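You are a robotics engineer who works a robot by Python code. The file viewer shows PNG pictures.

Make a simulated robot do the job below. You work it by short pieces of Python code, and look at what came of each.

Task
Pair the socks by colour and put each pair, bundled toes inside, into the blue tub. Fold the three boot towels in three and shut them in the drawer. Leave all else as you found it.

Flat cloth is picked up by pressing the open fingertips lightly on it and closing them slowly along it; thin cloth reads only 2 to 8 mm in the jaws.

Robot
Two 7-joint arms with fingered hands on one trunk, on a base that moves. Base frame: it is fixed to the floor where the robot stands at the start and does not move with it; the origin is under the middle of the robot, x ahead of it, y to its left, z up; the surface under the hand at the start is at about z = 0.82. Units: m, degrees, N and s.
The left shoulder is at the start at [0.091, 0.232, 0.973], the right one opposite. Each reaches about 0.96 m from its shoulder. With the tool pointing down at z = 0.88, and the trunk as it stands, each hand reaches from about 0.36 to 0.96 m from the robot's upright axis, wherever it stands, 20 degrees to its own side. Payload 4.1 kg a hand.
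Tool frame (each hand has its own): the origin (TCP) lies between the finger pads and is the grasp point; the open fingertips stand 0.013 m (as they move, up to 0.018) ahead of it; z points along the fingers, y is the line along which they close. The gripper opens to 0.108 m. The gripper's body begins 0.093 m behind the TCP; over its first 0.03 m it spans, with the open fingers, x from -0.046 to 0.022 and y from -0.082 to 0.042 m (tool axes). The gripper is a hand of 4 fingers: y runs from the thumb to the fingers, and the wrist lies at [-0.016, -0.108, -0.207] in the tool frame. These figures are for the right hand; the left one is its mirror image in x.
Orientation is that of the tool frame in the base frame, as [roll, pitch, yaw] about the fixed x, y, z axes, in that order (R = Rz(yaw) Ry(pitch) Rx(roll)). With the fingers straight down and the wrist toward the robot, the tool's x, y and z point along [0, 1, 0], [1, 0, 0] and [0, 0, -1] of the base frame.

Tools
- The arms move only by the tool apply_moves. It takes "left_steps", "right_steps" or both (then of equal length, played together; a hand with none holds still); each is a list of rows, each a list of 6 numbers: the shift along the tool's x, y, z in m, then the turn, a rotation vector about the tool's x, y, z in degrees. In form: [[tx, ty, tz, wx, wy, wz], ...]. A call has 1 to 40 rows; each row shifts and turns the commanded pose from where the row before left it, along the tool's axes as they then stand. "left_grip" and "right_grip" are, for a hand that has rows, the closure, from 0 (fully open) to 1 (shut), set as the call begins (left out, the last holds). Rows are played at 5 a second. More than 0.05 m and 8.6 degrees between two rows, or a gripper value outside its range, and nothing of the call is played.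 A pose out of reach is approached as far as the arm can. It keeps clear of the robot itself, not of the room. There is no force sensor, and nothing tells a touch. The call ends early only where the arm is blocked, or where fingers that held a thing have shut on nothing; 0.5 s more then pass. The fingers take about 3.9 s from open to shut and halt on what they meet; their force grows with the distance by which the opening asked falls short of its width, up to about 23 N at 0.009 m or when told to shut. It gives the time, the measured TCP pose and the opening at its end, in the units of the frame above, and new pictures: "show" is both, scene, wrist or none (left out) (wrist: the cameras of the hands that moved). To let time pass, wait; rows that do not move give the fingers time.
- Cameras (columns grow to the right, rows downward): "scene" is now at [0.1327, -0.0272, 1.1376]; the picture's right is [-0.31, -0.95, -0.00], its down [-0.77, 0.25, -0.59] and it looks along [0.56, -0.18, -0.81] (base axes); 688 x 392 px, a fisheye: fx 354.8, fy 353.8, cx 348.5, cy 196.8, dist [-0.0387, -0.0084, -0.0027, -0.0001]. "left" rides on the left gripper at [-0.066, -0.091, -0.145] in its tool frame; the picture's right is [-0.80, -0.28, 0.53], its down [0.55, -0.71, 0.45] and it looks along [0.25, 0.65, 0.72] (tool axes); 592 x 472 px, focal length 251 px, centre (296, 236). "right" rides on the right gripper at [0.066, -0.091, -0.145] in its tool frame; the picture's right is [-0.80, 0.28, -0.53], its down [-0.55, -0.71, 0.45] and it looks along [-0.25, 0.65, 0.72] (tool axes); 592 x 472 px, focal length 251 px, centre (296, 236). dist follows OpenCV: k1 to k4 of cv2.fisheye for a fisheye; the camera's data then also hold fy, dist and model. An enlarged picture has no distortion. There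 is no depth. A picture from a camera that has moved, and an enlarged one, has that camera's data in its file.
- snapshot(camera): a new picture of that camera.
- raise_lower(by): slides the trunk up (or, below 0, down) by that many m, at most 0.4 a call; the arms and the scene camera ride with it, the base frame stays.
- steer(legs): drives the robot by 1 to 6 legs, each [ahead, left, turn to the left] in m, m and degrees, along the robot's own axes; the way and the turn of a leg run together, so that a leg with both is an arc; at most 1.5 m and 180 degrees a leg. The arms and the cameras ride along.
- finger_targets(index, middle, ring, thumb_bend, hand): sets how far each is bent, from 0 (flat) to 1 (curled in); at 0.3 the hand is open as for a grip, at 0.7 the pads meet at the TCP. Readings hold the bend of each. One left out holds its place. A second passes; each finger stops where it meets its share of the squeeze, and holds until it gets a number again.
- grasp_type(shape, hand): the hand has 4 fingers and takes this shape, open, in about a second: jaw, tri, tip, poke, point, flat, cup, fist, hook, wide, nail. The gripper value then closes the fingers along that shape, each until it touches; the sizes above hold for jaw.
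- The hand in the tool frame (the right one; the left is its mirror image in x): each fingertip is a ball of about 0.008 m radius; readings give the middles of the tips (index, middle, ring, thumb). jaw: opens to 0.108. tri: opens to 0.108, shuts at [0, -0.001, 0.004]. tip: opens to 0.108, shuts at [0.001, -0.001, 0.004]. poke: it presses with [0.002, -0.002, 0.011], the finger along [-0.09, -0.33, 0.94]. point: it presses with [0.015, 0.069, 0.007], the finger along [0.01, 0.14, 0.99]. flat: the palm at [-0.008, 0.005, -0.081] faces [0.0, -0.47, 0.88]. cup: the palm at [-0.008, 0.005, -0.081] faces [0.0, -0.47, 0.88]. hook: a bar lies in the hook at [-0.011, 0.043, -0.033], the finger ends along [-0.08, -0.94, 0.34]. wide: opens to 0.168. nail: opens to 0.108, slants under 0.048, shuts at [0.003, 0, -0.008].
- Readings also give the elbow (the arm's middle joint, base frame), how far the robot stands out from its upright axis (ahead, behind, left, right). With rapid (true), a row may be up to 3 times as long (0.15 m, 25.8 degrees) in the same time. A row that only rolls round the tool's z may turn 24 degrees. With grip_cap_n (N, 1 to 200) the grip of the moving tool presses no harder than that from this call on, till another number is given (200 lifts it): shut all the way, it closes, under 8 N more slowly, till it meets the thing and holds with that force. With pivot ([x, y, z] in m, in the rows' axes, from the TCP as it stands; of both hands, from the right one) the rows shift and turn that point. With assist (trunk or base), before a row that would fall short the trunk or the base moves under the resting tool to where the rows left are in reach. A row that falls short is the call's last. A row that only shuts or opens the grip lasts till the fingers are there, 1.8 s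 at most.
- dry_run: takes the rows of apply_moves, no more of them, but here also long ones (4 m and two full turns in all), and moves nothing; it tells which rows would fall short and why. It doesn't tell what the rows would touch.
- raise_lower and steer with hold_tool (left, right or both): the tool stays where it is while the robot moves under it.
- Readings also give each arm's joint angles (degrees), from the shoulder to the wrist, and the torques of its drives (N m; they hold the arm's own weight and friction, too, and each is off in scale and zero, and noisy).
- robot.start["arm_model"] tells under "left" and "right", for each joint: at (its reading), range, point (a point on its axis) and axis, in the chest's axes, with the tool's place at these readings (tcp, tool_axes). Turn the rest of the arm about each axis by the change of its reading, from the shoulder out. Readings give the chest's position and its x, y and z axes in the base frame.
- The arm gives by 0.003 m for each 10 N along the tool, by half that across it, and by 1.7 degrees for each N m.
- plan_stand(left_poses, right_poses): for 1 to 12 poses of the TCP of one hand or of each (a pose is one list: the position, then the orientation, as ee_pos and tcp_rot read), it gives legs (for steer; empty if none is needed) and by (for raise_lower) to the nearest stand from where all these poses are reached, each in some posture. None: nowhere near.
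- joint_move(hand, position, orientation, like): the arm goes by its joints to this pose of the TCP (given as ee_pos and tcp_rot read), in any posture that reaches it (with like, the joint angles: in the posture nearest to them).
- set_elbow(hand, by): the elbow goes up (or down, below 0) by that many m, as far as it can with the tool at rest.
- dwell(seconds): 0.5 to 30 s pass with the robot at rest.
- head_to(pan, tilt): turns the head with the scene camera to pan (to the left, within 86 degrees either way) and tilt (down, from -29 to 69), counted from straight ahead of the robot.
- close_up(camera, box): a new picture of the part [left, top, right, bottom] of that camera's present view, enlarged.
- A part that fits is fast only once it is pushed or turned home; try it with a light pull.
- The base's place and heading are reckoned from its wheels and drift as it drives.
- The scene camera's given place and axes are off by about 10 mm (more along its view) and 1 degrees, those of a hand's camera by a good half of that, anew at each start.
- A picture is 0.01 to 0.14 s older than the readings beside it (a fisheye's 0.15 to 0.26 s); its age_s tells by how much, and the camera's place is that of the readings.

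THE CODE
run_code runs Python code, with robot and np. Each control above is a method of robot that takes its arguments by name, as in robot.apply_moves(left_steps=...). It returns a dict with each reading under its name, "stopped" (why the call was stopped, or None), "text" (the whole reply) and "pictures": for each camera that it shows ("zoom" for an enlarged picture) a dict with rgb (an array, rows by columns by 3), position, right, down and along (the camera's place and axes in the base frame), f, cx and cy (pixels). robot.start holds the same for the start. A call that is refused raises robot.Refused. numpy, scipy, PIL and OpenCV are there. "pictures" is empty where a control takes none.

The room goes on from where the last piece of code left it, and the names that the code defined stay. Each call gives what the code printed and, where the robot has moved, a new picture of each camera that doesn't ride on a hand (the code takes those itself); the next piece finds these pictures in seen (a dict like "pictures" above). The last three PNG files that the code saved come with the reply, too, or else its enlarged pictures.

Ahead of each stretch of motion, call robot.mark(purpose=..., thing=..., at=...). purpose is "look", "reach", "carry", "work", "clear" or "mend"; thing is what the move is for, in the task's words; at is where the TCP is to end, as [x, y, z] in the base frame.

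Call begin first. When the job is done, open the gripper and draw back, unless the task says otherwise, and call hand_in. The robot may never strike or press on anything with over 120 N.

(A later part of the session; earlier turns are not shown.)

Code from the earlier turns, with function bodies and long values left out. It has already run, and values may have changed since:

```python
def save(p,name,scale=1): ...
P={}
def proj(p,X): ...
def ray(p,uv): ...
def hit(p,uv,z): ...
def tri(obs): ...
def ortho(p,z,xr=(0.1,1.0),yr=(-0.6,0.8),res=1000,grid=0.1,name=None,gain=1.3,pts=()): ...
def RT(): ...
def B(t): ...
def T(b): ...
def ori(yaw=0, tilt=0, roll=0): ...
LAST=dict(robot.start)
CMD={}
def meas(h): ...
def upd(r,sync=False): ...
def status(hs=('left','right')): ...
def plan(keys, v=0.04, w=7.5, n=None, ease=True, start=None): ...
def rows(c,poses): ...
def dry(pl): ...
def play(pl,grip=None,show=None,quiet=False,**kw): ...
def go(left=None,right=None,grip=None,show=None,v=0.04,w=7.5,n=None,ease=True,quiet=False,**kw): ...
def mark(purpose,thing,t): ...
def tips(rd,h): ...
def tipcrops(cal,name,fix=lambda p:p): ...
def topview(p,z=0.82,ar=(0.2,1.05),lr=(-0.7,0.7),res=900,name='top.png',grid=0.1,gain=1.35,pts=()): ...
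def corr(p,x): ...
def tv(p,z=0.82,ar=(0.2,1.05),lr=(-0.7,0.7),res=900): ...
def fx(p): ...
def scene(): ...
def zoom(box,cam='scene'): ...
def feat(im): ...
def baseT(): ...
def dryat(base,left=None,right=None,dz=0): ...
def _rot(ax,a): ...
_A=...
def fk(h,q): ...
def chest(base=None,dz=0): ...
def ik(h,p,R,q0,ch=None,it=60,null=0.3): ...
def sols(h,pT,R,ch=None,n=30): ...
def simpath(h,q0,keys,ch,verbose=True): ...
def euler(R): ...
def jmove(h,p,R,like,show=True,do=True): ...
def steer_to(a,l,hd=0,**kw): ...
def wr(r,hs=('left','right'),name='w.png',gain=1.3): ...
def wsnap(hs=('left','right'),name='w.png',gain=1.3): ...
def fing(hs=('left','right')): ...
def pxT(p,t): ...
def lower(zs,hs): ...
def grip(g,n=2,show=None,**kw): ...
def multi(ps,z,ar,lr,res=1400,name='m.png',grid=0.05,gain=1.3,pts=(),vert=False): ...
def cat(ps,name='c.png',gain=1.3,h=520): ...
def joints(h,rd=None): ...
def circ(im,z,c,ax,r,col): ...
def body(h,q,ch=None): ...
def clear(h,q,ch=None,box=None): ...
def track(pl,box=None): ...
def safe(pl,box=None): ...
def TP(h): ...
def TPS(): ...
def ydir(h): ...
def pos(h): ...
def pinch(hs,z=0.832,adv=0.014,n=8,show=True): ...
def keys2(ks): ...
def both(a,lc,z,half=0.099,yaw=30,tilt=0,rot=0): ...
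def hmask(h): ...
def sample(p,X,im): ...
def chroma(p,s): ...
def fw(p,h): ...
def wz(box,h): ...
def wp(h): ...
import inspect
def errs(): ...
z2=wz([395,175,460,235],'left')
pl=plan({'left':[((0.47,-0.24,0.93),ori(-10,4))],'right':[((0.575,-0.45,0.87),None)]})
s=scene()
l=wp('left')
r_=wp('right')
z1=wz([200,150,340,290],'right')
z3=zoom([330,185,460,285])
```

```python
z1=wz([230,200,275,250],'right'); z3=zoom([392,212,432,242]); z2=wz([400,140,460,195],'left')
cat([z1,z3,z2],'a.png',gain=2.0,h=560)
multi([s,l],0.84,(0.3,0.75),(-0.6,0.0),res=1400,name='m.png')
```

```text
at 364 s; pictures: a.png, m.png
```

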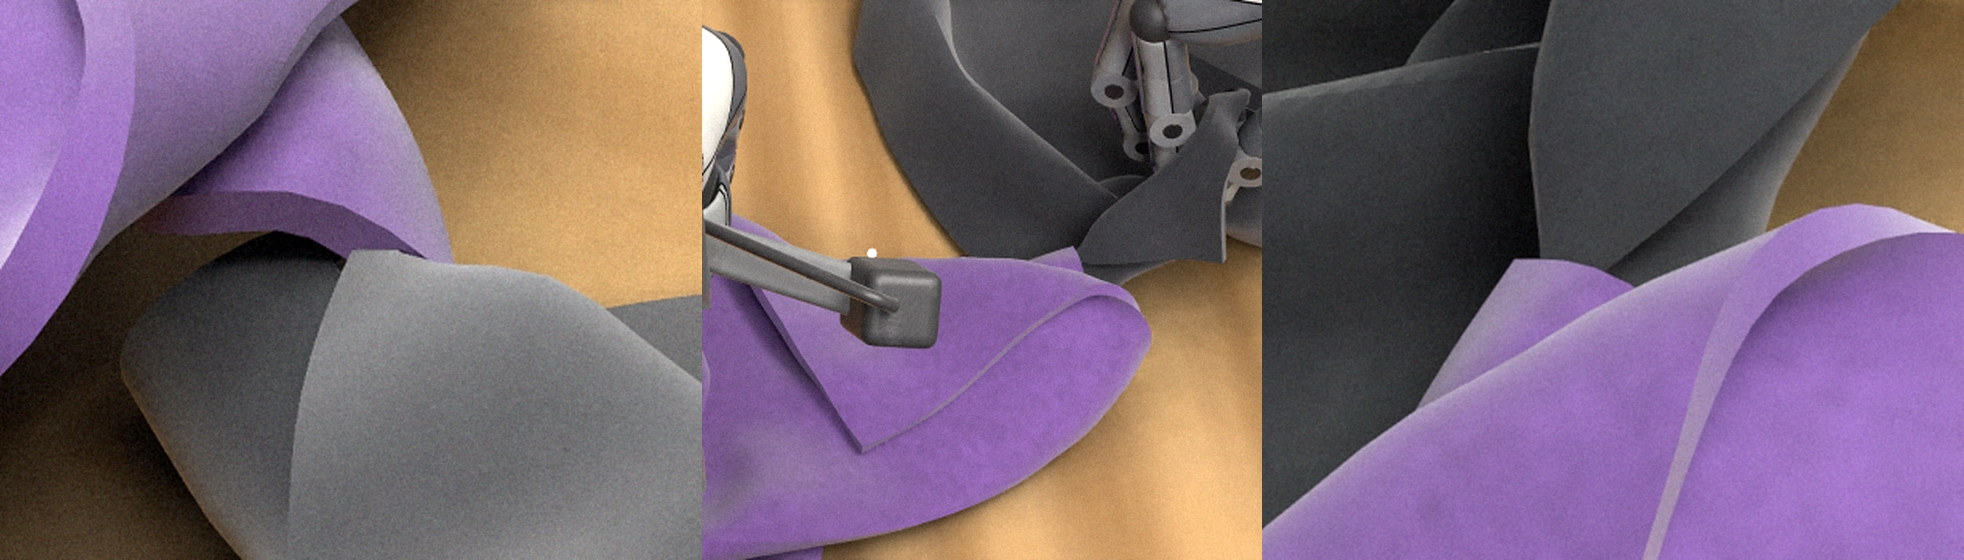

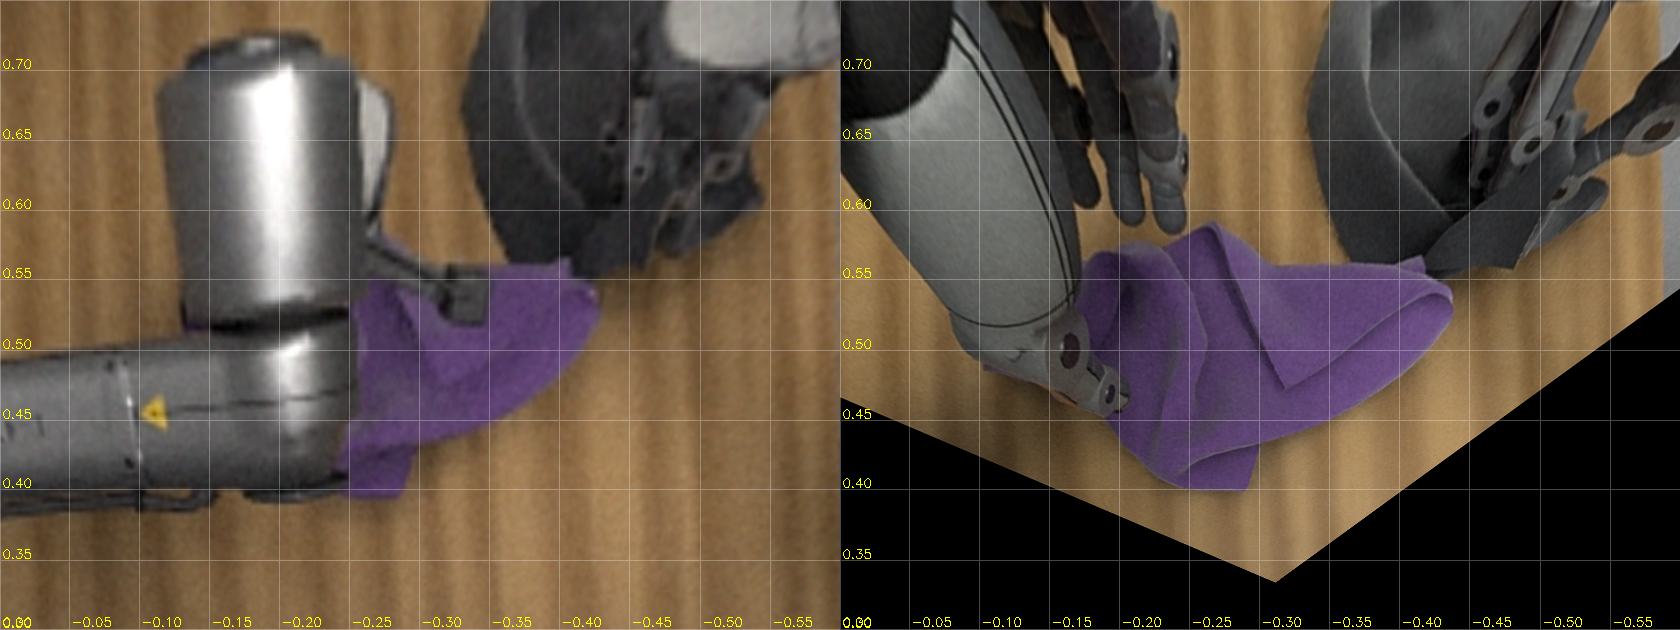

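```python
mark('mend','purple towel: take a handful next to the snag',(0.512,-0.325,0.834))
pl=plan({'left':[((0.505,-0.31,0.89),ori(-8,4)),((0.512,-0.325,0.86),ori(-8,4))]},v=0.025,n=8)
if safe(pl):
    play(pl,grip={'left':0.0})
    go(left=[((0.512,-0.325,0.834),None)],v=0.014,quiet=True)
    print((T(meas('left')[0]-CMD['left'][0])*1000).round(1))
    grip({'left':1},n=3)
    fing(['left'])
l=wp('left'); r_=wp('right')
cat([l,r_],'b.png',gain=1.5,h=640)
```

```text
track left {'shelf': 0.163, 'wall': 0.35} err 0.0 end q [ 51.  13. -74.  90.  11. -79.  79.]
dry: ['every row is in reach'] rows 8
t 366.4 stopped None
  left T [ 0.5122 -0.3263  0.8582] err mm [ 0.2 -1.3 -1.8] deg 0.1 w 0.1068 elbowT [0.27 0.03 1.04] q [50.7, 12.6, -73.3, 90.7, 10.8, -79.5, 79.2]
[ 0.3 -1.9  3.9]
t 373.3 stopped None
  left T [ 0.5103 -0.3275  0.8382] err mm [-1.7 -2.5  4.2] deg 0.6 w 0.0051 elbowT [0.27 0.02 1.04] q [49.5, 11.8, -74.0, 87.8, 10.0, -77.0, 79.0]
  left w 0.0051 bend [0.73, 0.73, 0.72, 0.55] tipz [0.8379 0.8368 0.8372 0.8351] tool [[-0.0057, -0.0081, -0.0002], [0.012, -0.0048, 0.0012], [0.0271, 0.0001, 0.0011], [0.0017, -0.0295, 0.0013]]
at 374 s; pictures: scene, b.png
```

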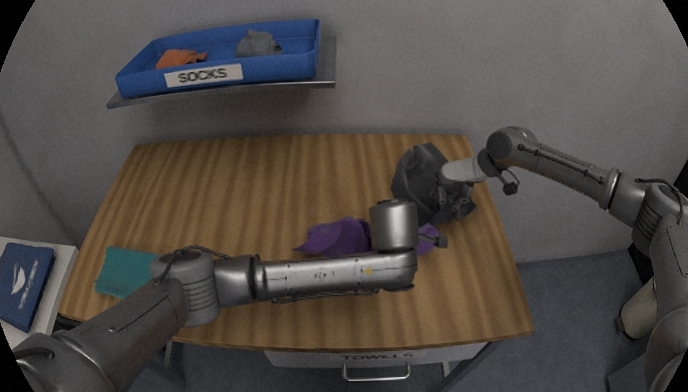

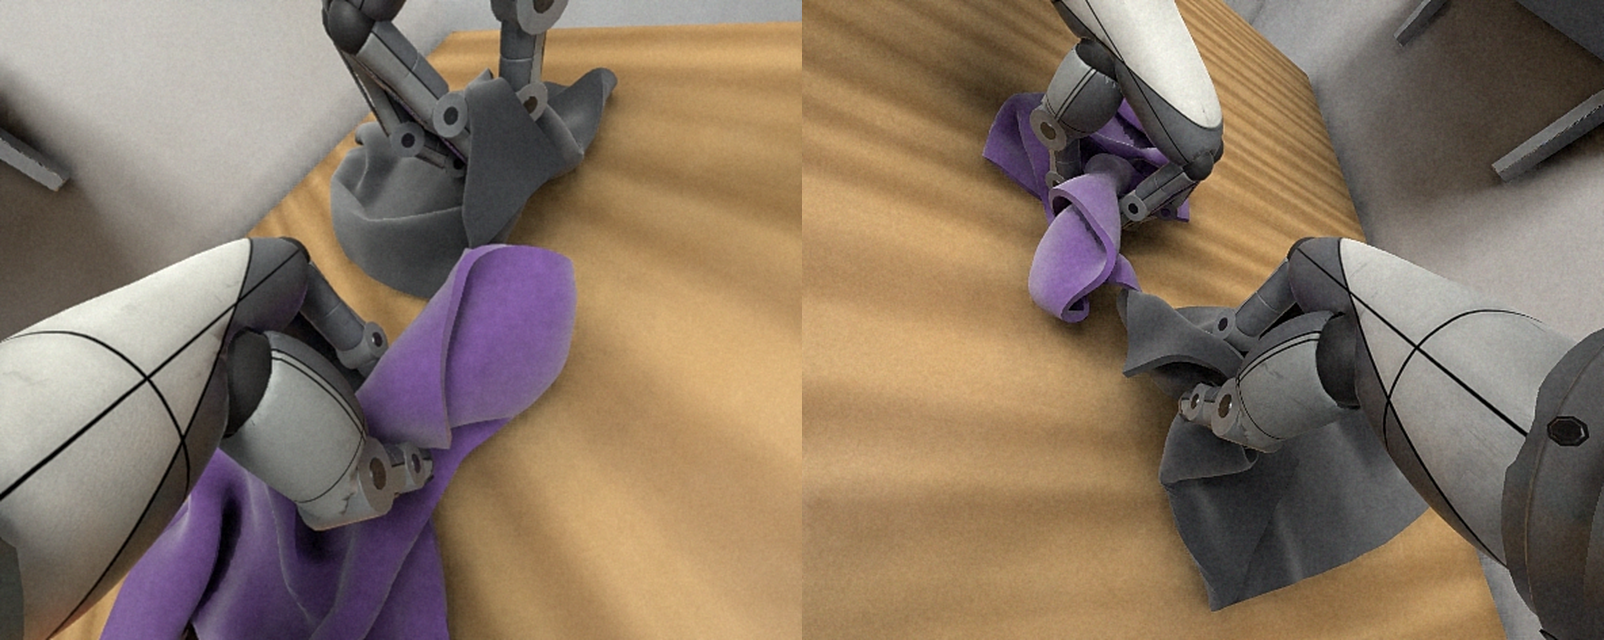

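```python
mark('mend','purple towel: tug its corner out of the grey towel',(0.485,-0.195,0.87))
r=go(left=[((0.505,-0.30,0.858),None),((0.485,-0.195,0.87),None)],v=0.048,ease=False,quiet=True)
eL,eR=errs();print(r['stopped'],eL.round(1),eR.round(1),LAST['left_width'],LAST['right_width'])
l=wp('left'); r_=wp('right')
cat([l,r_],'b.png',gain=1.5,h=640)
```

```text
None [-0.8 -0.6 -0.4] [-0.2 -0.6  1.4] 0.0044 0.0
at 375 s; pictures: scene, b.png
```

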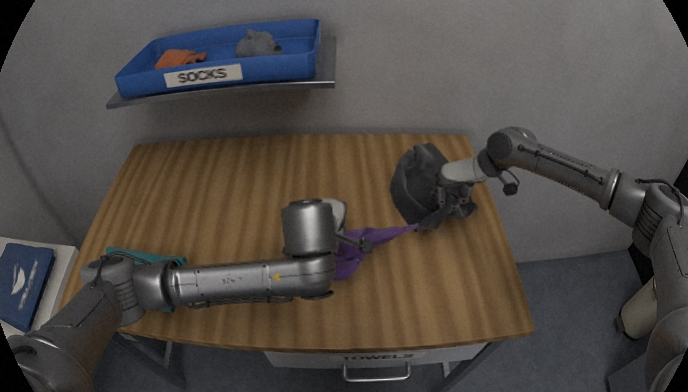

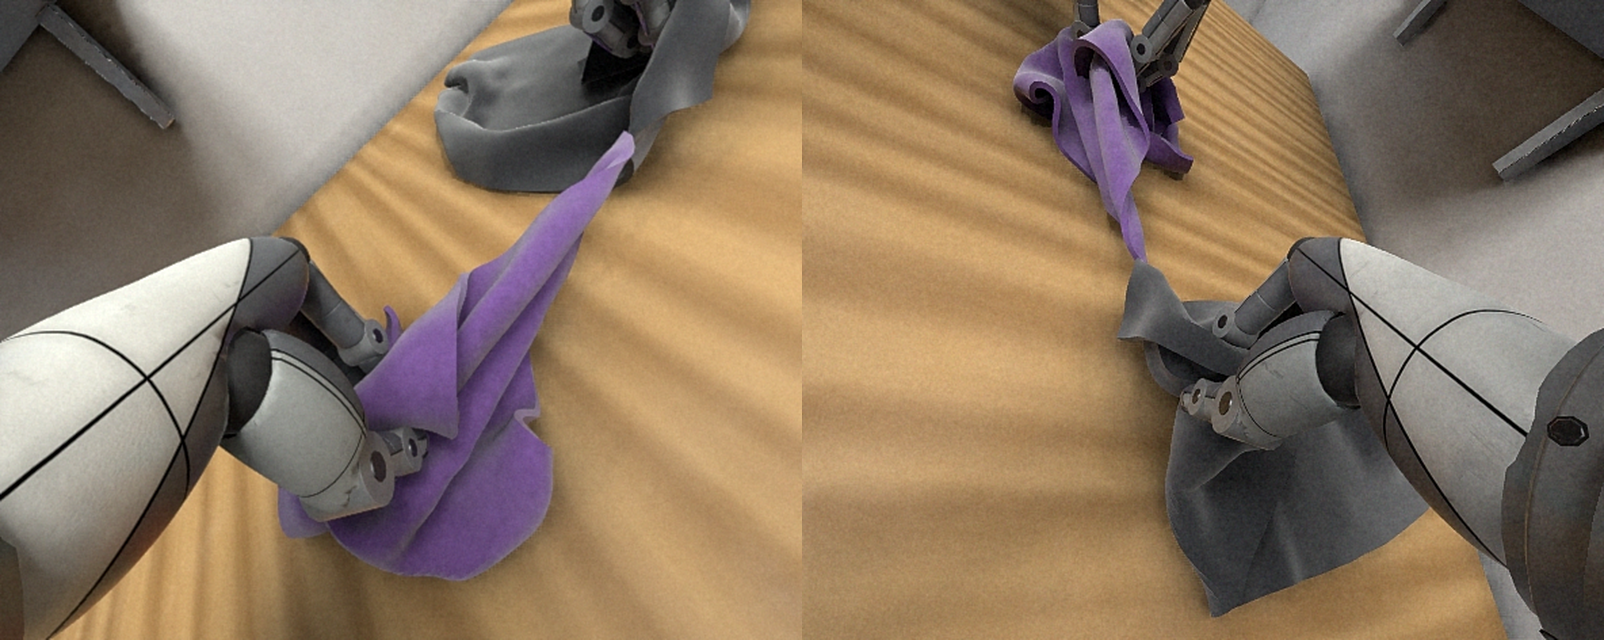

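```python
u=np.array([-0.25,0.968,0.0])
tgt=pos('left')+u*0.14+np.array([0,0,0.01])
mark('mend','purple towel: tug its corner out of the grey towel',tgt)
r=go(left=[(tgt,None)],n=3,ease=False,quiet=True)
eL,eR=errs();print(r['stopped'],eL.round(1),eR.round(1),LAST['left_width'],LAST['right_width'])
l=wp('left'); r_=wp('right')
cat([l,r_],'b.png',gain=1.5,h=640)
```

```text
None [ 0.3 -7.7  1.2] [-2.2  8.   1.7] 0.0048 0.0
at 378 s; pictures: scene, b.png
```

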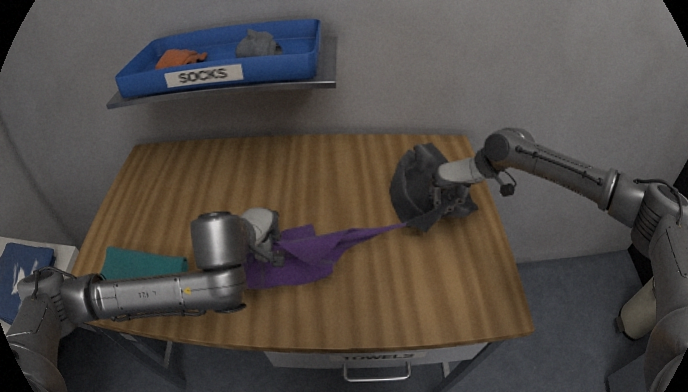

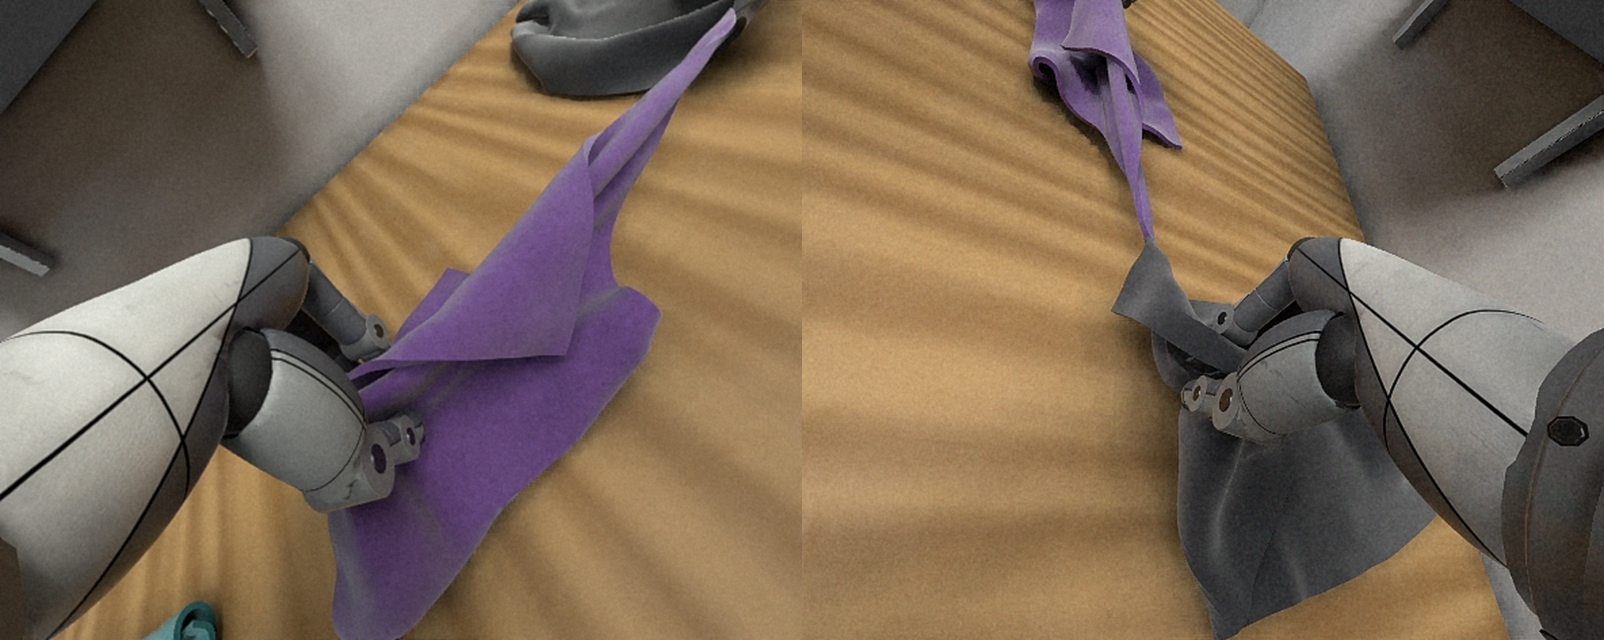

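```python
TQ1={h:(np.array(LAST[h+'_joint torques']),np.array(LAST[h+'_joint angles'])) for h in('left','right')}
c,M=chest()
for h in('left','right'):
    tq,q=TQ1[h];x,Q,ps,axs=fk(h,q)
    Jv=np.cross(axs,x-ps)@M.T
    uu=B(u)*(1 if h=='right' else -1)
    print(h,'tq',tq,'\n  lever along pull',(Jv@uu).round(3),'\n  lever gravity at tcp',(Jv@np.array([0,0,-1.])).round(3))
```

```text
left tq [11.83 24.64  6.3   1.44 -1.59 -3.93 -1.59] 
  lever along pull [ 0.229 -0.542  0.037  0.263 -0.01   0.221  0.04 ] 
  lever gravity at tcp [-0.466 -0.01  -0.384 -0.243  0.158 -0.045 -0.011]
right tq [20.9  25.44  7.75 -7.74 -4.76 -0.48 -0.96] 
  lever along pull [ 0.078 -0.703  0.05   0.438  0.184  0.058  0.031] 
  lever gravity at tcp [-0.581 -0.138 -0.421 -0.095 -0.007 -0.076 -0.01 ]
at 378 s; pictures: none, as the robot has not moved
```

```python
za=wz([225,150,285,210],'right')
for i in range(3):
    r=upd(robot.dwell(seconds=2.5))
    eL,eR=errs();print(LAST['time'],eL.round(1),eR.round(1),LAST['left_joint torques'][5],LAST['right_joint torques'][4])
    if np.linalg.norm(eR)<3: break
zb=wz([225,150,285,210],'right')
cat([za,zb,wp('left')],'a.png',gain=1.8,h=560)
```

```text
380.1 [ 0.7 -8.1  1. ] [-1.6  7.7  1.2] -3.68 -4.66
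382.6 [ 0.7 -8.1  1. ] [-1.6  7.7  1.2] -3.74 -4.66
385.1 [ 0.7 -8.1  1. ] [-1.6  7.7  1.2] -3.76 -4.67
at 385 s; pictures: scene
```

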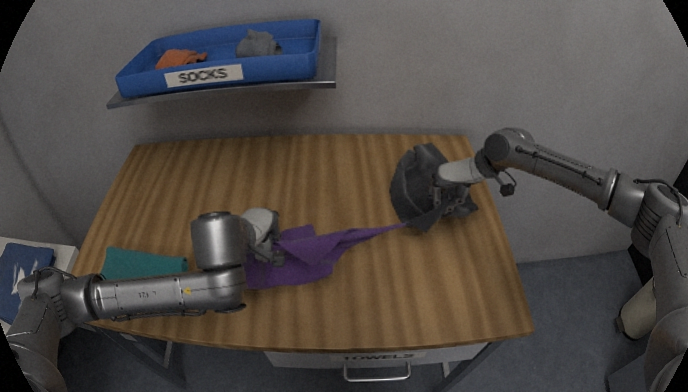

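```python
for h in('left','right'): print(LAST[h+" joints allow a turn about the tool's z of"],_A[h]['rg'].tolist(),LAST[h+'_joint angles'])
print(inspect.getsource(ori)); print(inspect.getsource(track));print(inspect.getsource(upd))
for y in(-178,-150,-120,120,150):
    print('left',y);track(plan({'left':[((0.46,-0.08,0.845),ori(-8+(y+8)/2)),((0.46,-0.08,0.845),ori(y))]}))
for y in(120,150,170,-60,-100):
    print('right',y);track(plan({'right':[((0.575,-0.45,0.84),ori((72+y)/2)),((0.575,-0.45,0.84),ori(y))]}))
l=wp('left'); r_=wp('right')
cat([wz([200,150,380,330],'right'),wz([200,200,420,400],'left'),zoom([380,160,490,250])],'a.png',gain=1.8,h=560)
```

```text
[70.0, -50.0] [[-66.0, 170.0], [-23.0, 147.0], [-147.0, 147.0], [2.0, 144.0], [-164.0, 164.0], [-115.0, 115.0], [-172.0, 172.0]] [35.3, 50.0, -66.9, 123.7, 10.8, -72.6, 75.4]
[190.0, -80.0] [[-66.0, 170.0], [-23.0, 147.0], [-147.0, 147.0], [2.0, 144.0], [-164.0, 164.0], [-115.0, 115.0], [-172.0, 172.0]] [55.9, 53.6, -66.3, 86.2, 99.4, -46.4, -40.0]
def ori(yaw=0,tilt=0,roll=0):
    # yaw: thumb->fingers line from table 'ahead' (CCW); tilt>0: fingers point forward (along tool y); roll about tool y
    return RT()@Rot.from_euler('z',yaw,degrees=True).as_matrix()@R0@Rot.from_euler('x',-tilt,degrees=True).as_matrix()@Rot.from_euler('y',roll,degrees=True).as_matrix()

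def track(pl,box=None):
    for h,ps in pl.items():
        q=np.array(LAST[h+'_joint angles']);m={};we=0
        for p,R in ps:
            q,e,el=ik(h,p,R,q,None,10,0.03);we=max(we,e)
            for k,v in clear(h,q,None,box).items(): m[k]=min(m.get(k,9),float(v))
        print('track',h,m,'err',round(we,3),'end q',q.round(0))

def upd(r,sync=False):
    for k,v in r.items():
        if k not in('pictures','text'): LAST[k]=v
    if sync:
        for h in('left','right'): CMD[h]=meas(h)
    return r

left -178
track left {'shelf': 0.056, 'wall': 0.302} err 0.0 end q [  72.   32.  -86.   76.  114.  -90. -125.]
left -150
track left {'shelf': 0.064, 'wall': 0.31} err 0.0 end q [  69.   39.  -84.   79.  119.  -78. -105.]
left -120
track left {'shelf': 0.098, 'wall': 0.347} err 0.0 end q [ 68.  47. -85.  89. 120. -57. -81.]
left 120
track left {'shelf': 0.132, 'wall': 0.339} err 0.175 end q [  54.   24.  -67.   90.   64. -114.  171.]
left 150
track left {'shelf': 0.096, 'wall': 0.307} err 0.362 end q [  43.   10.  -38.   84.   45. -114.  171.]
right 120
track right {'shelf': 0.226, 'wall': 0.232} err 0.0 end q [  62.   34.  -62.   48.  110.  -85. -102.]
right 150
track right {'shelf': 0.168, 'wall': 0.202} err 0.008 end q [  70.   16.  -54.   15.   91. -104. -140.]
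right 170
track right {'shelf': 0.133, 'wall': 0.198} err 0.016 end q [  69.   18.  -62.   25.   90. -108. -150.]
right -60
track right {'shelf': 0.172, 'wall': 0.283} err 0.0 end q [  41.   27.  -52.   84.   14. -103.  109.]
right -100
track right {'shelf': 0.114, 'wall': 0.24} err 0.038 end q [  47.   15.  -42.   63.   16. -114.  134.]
at 385 s; pictures: a.png
```

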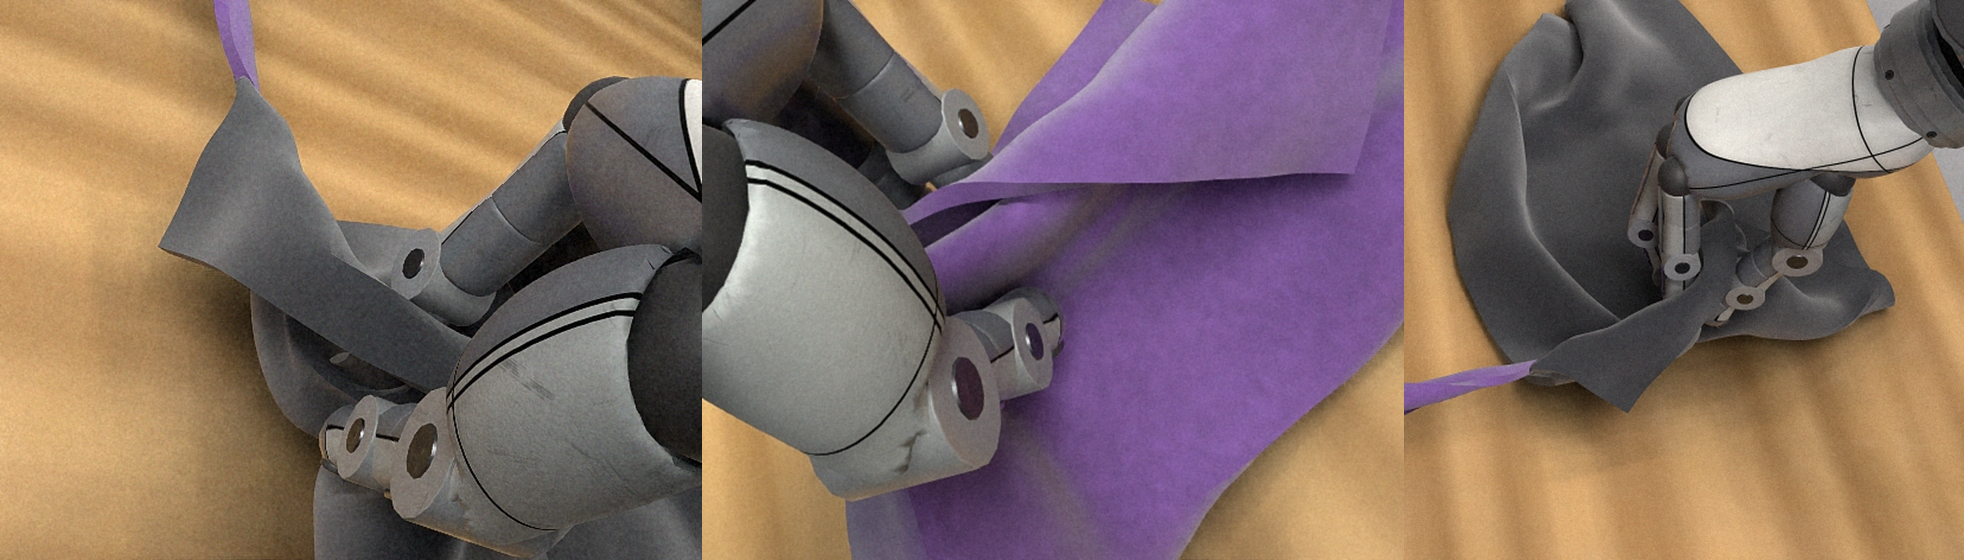

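```python
mark('mend','purple towel: lay its neck down to pin the caught tip',(0.466,-0.122,0.842))
go(left=[((0.466,-0.122,0.842),None)],right=[((0.575,-0.45,0.838),None)],v=0.025,quiet=True)
print(errs(),LAST['left_joint torques'],LAST['right_joint torques'])
grip({'left':0.45},n=2)
go(left=[((0.468,-0.135,0.89),None),((0.50,-0.26,0.925),None)],v=0.035)
s=scene(); l=wp('left'); r_=wp('right')
cat([l,r_],'b.png',gain=1.5,h=640)
z1=wz([200,170,320,290],'right'); z3=zoom([380,195,450,250])
cat([z1,z3],'a.png',gain=1.7,h=640)
```

```text
(array([-0.2283, -0.4002, -0.4   ]), array([ 0.4242, -0.0396,  2.8   ])) [19.44, 9.87, 7.3, 8.72, -1.88, 0.01, -0.49] [19.84, 11.41, 7.43, 0.88, -0.95, 0.28, -0.18]
t 389.0 stopped None
  left T [ 0.4656 -0.1227  0.8412] err mm [-0.4 -0.7 -0.8] deg 0.2 w 0.0605 elbowT [0.2  0.22 1.04] q [37.0, 40.0, -70.3, 114.3, 7.4, -73.3, 76.2]
t 390.9 stopped None
  left T [ 0.4993 -0.2618  0.9239] err mm [-0.7 -1.8 -1.1] deg 0.4 w 0.0595 elbowT [0.28 0.09 1.07] q [51.6, 23.0, -69.5, 107.4, 15.9, -87.2, 77.5]
at 391 s; pictures: scene, b.png, a.png
```

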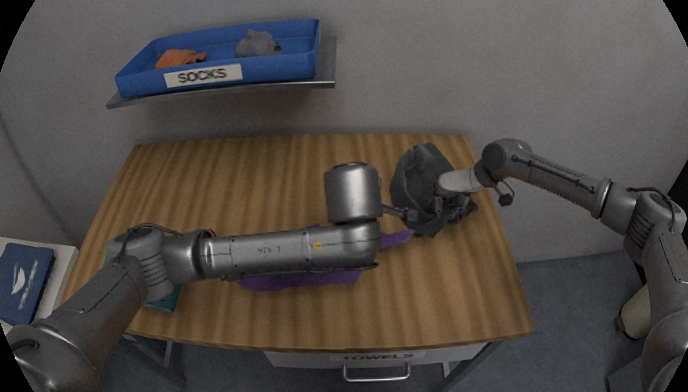

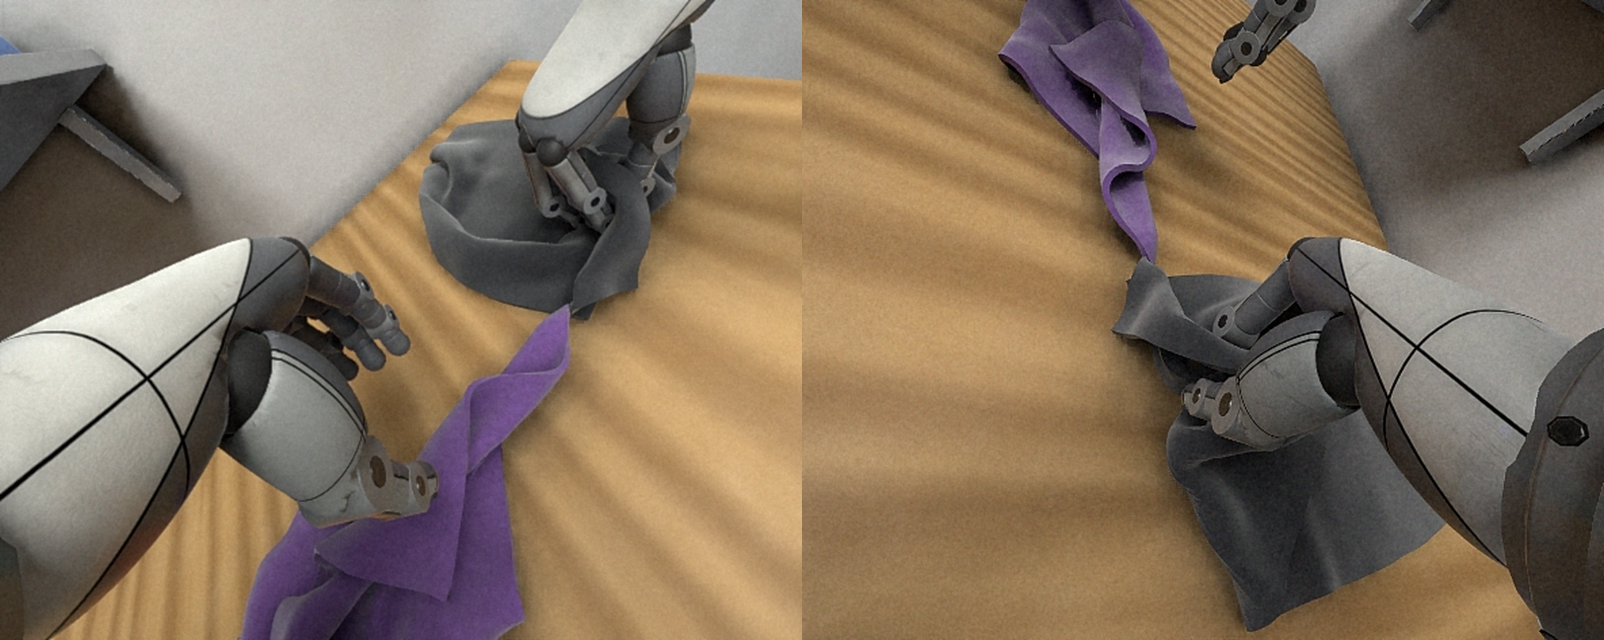

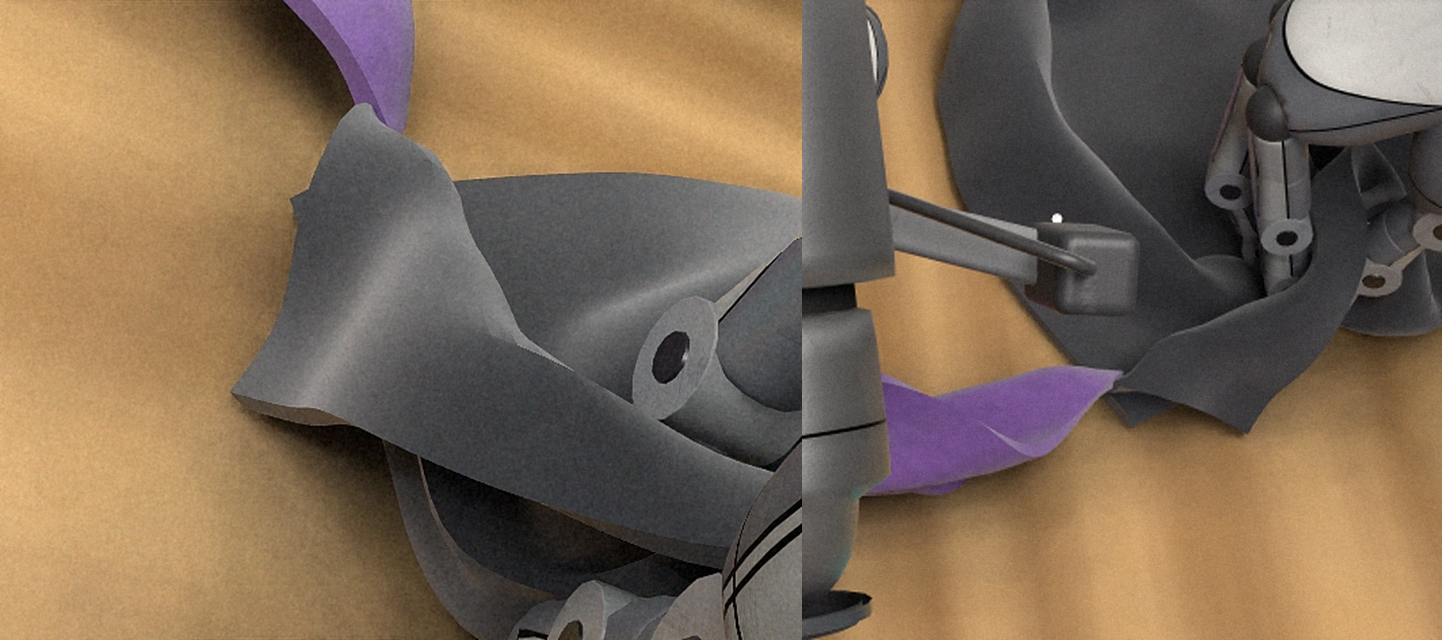

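```python
z2=wz([395,200,450,250],'left');z1=wz([235,172,275,208],'right'); z3=zoom([400,220,428,243])
cat([z1,z3,z2],'a.png',gain=2.0,h=560)
for z in(z1,z3,z2): print(z['rgb'].shape)
multi([s,l],0.83,(0.4,0.7),(-0.55,-0.15),res=2200,name='m.png')
```

```text
(472, 592, 3)
(688, 688, 3)
(472, 592, 3)
at 391 s; pictures: a.png, m.png
```

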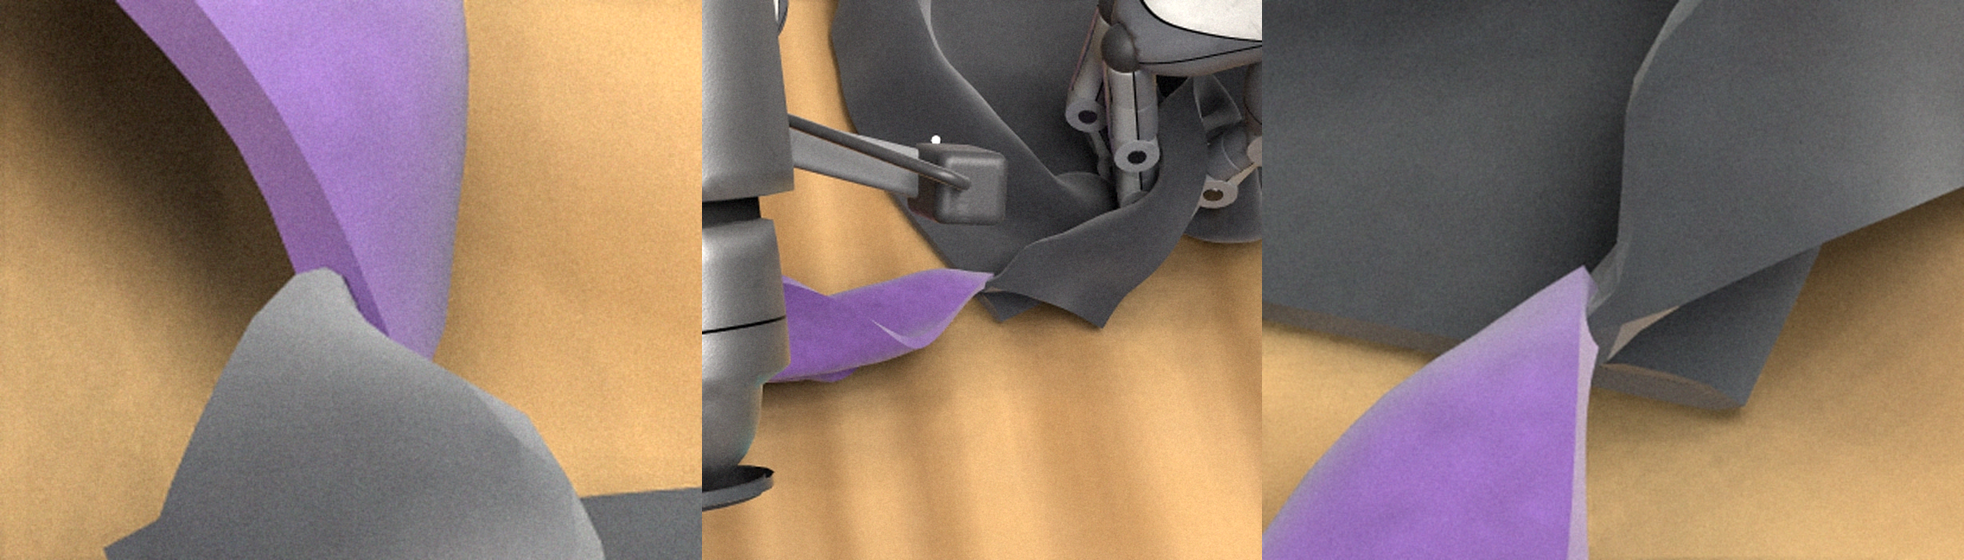

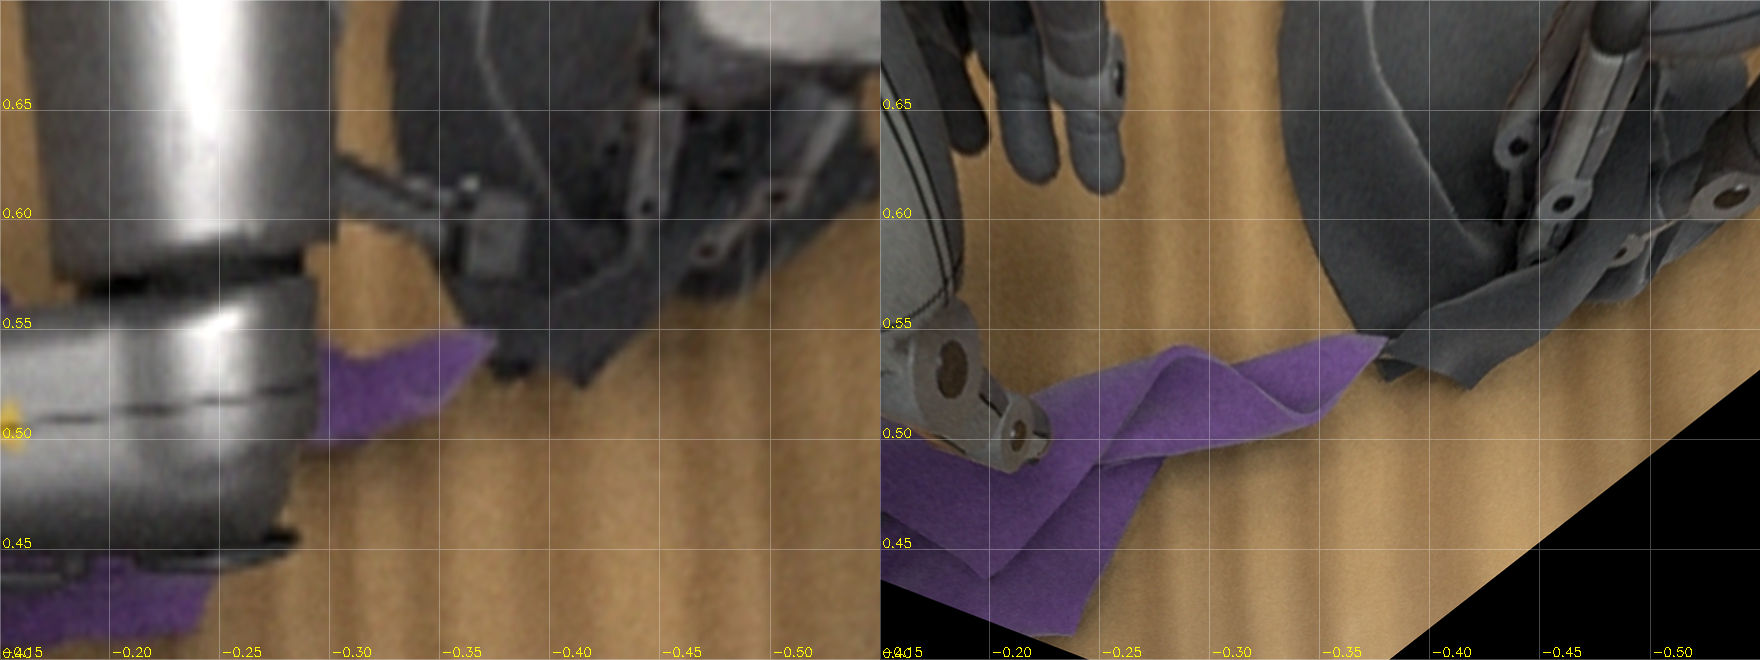

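```python
k=472/560
J=tri([(z1,(375*k,315*k)),(z2,(330*k,310*k)),(fx(z3),(288*688/560,282*688/560))]);print(J)
print(TP('right'))
```

```text
(array([ 0.625 , -0.1895,  0.8417]), [array([-36.7,   7.7]), array([-7.4,  3.8]), array([ 0.1, -7.1])])
[array([ 0.5684, -0.4384,  0.8346]), array([ 0.5874, -0.4488,  0.8366]), array([ 0.6011, -0.459 ,  0.8397]), array([ 0.5729, -0.4535,  0.8395])]
at 391 s; pictures: none, as the robot has not moved
```

```python
mark('mend','purple towel: pin its caught tip on the table',(0.526,-0.36,0.827))
pl=plan({'left':[((0.522,-0.345,0.885),ori(0)),((0.526,-0.36,0.852),ori(0))]},v=0.02,n=10)
if safe(pl):
    play(pl,grip={'left':1},quiet=True)
    fing(['left'])
    go(left=[((0.526,-0.36,0.827),None)],v=0.008)
    fing(['left']);print(LAST['left_joint torques'])
l=wp('left'); r_=wp('right')
cat([wz([260,220,460,400],'left'),wz([190,110,330,260],'right')],'a.png',gain=1.7,h=640)
```

```text
track left {'shelf': 0.148, 'wall': 0.334} err 0.0 end q [ 55.   5. -73.  78.  17. -81.  84.]
dry: ['every row is in reach'] rows 10
  left w 0.0 bend [0.7, 0.71, 0.7, 0.7] tipz [0.8463 0.8453 0.8504 0.8462] tool [[-0.0088, 0.0017, 0.0039], [0.0099, 0.0028, 0.0049], [0.0281, 0.0089, -0.0001], [-0.0006, -0.008, 0.004]]
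t 395.4 stopped None
  left T [ 0.5266 -0.3627  0.8358] err mm [ 0.6 -2.7  8.8] deg 0.9 w 0.0 elbowT [ 0.28 -0.03  1.05] q [53.8, 4.2, -74.0, 76.2, 14.4, -78.7, 84.8]
  left w 0.0 bend [0.69, 0.73, 0.72, 0.7] tipz [0.8315 0.834  0.8359 0.8325] tool [[-0.0107, 0.0026, 0.0044], [0.0091, -0.0041, 0.0017], [0.0276, 0.0002, -0.0003], [-0.0024, -0.0013, 0.0033]]
[11.69, 4.56, 2.78, 2.15, 2.08, 0.03, -0.6]
at 395 s; pictures: scene, a.png
```

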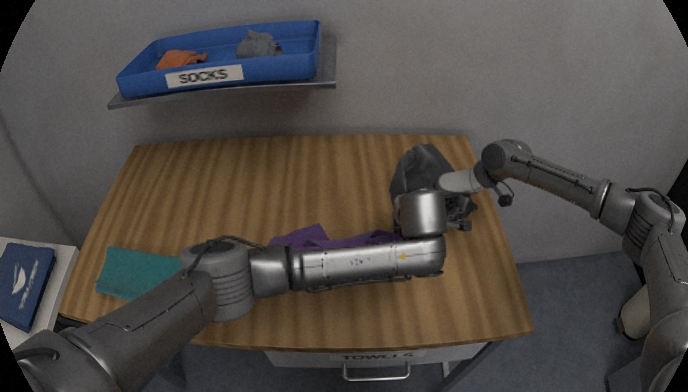

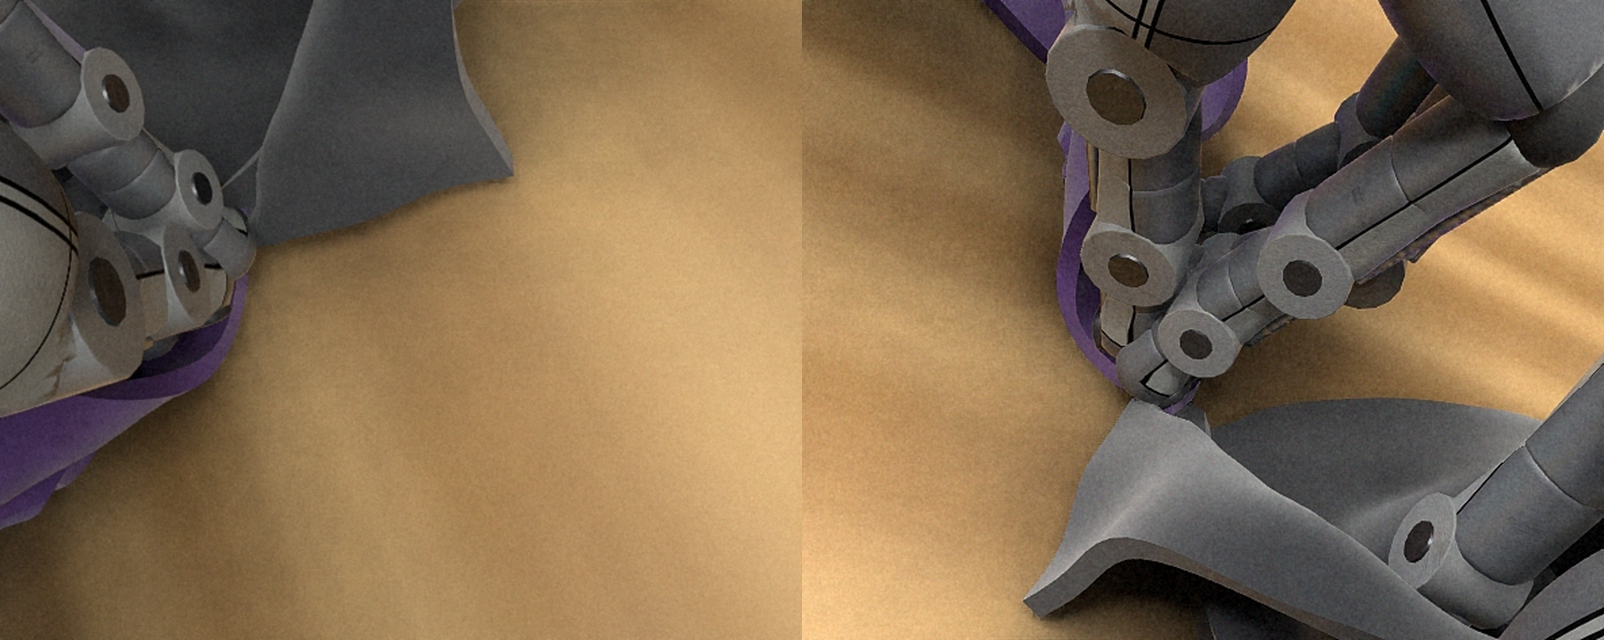

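```python
ur=np.array([0.42,-0.907,0])
mark('mend','grey towel: draw it off the pinned purple tip',pos('right')+ur*0.08)
fmax=0
for i in range(4):
    r=go(left=[((0.526,-0.36,0.824),None)],right=[(np.r_[(pos('right')+ur*0.02)[:2],0.846],None)],n=1,ease=False,quiet=True)
    eL,eR=errs();f=-eR@ur
    print(i,r['stopped'],eL.round(1),eR.round(1),'F~',round(f*2.5,1),LAST['right_joint torques'],LAST['left_joint torques'])
    if r['stopped'] or (fmax>4 and f<0.5*fmax): break
    fmax=max(f,fmax)
cat([wz([260,120,520,400],'left'),wz([150,40,370,300],'right')],'a.png',gain=1.7,h=640)
```

```text
0 None [ 1.7 -6.3 11.2] [-3.1  4.4 -0.7] F~ 13.2 [24.08, 20.41, 9.17, -2.81, -3.0, 0.56, -0.46] [5.9, 8.88, 0.68, -1.03, 3.49, -1.74, -1.08]
1 None [ 1.9 -9.7 10.1] [-3.5  6.5 -1.8] F~ 18.5 [25.28, 26.17, 9.95, -6.22, -4.47, 0.84, -0.74] [6.51, 13.34, 1.36, -0.76, 3.48, -3.65, -1.44]
2 None [  1.7 -10.2  10.3] [-4.1  6.7 -2.1] F~ 19.6 [25.49, 27.06, 10.04, -6.94, -4.96, 1.06, -0.83] [6.07, 14.89, 1.06, -2.83, 3.39, -3.8, -1.55]
3 None [  1.5 -10.4  10.4] [-3.7  7.8 -1.8] F~ 21.6 [25.49, 27.84, 9.25, -6.75, -5.14, 1.38, -0.9] [5.54, 15.19, 1.14, -3.45, 3.46, -3.92, -1.63]
at 398 s; pictures: scene, a.png
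```

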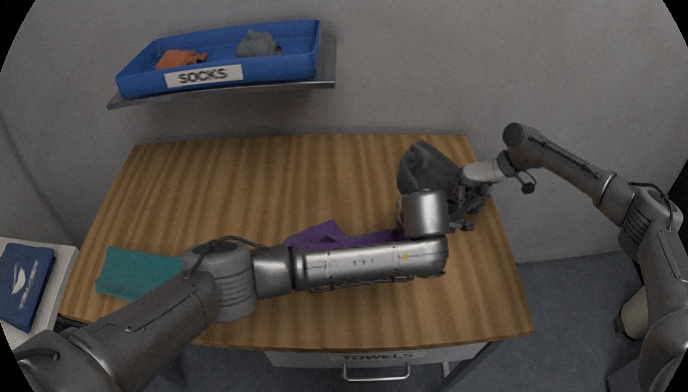

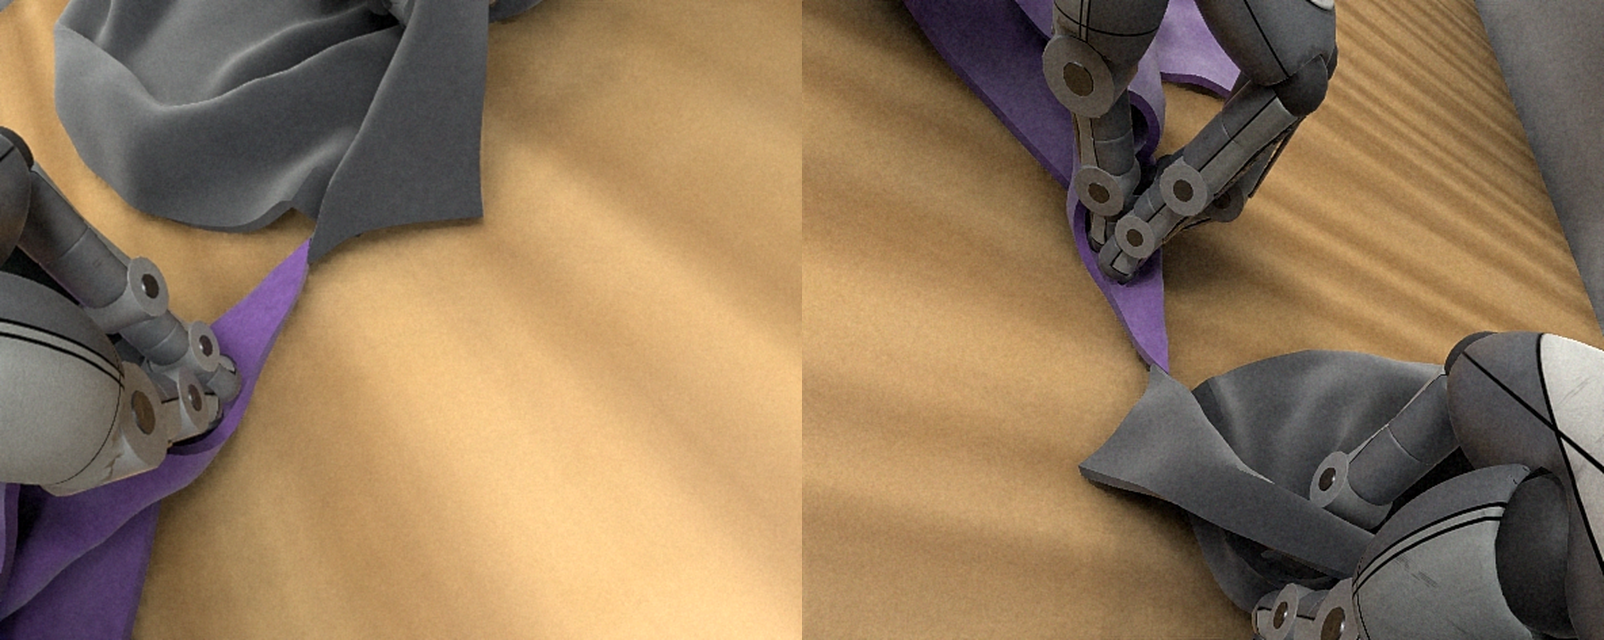

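```python
zl=wz([352,202,402,242],'left');zr=wz([232,178,282,218],'right');zs=zoom([415,212,443,235])
cat([zl,zr,zs],'a.png',gain=2.0,h=560)
```

```text
at 398 s; pictures: a.png
```

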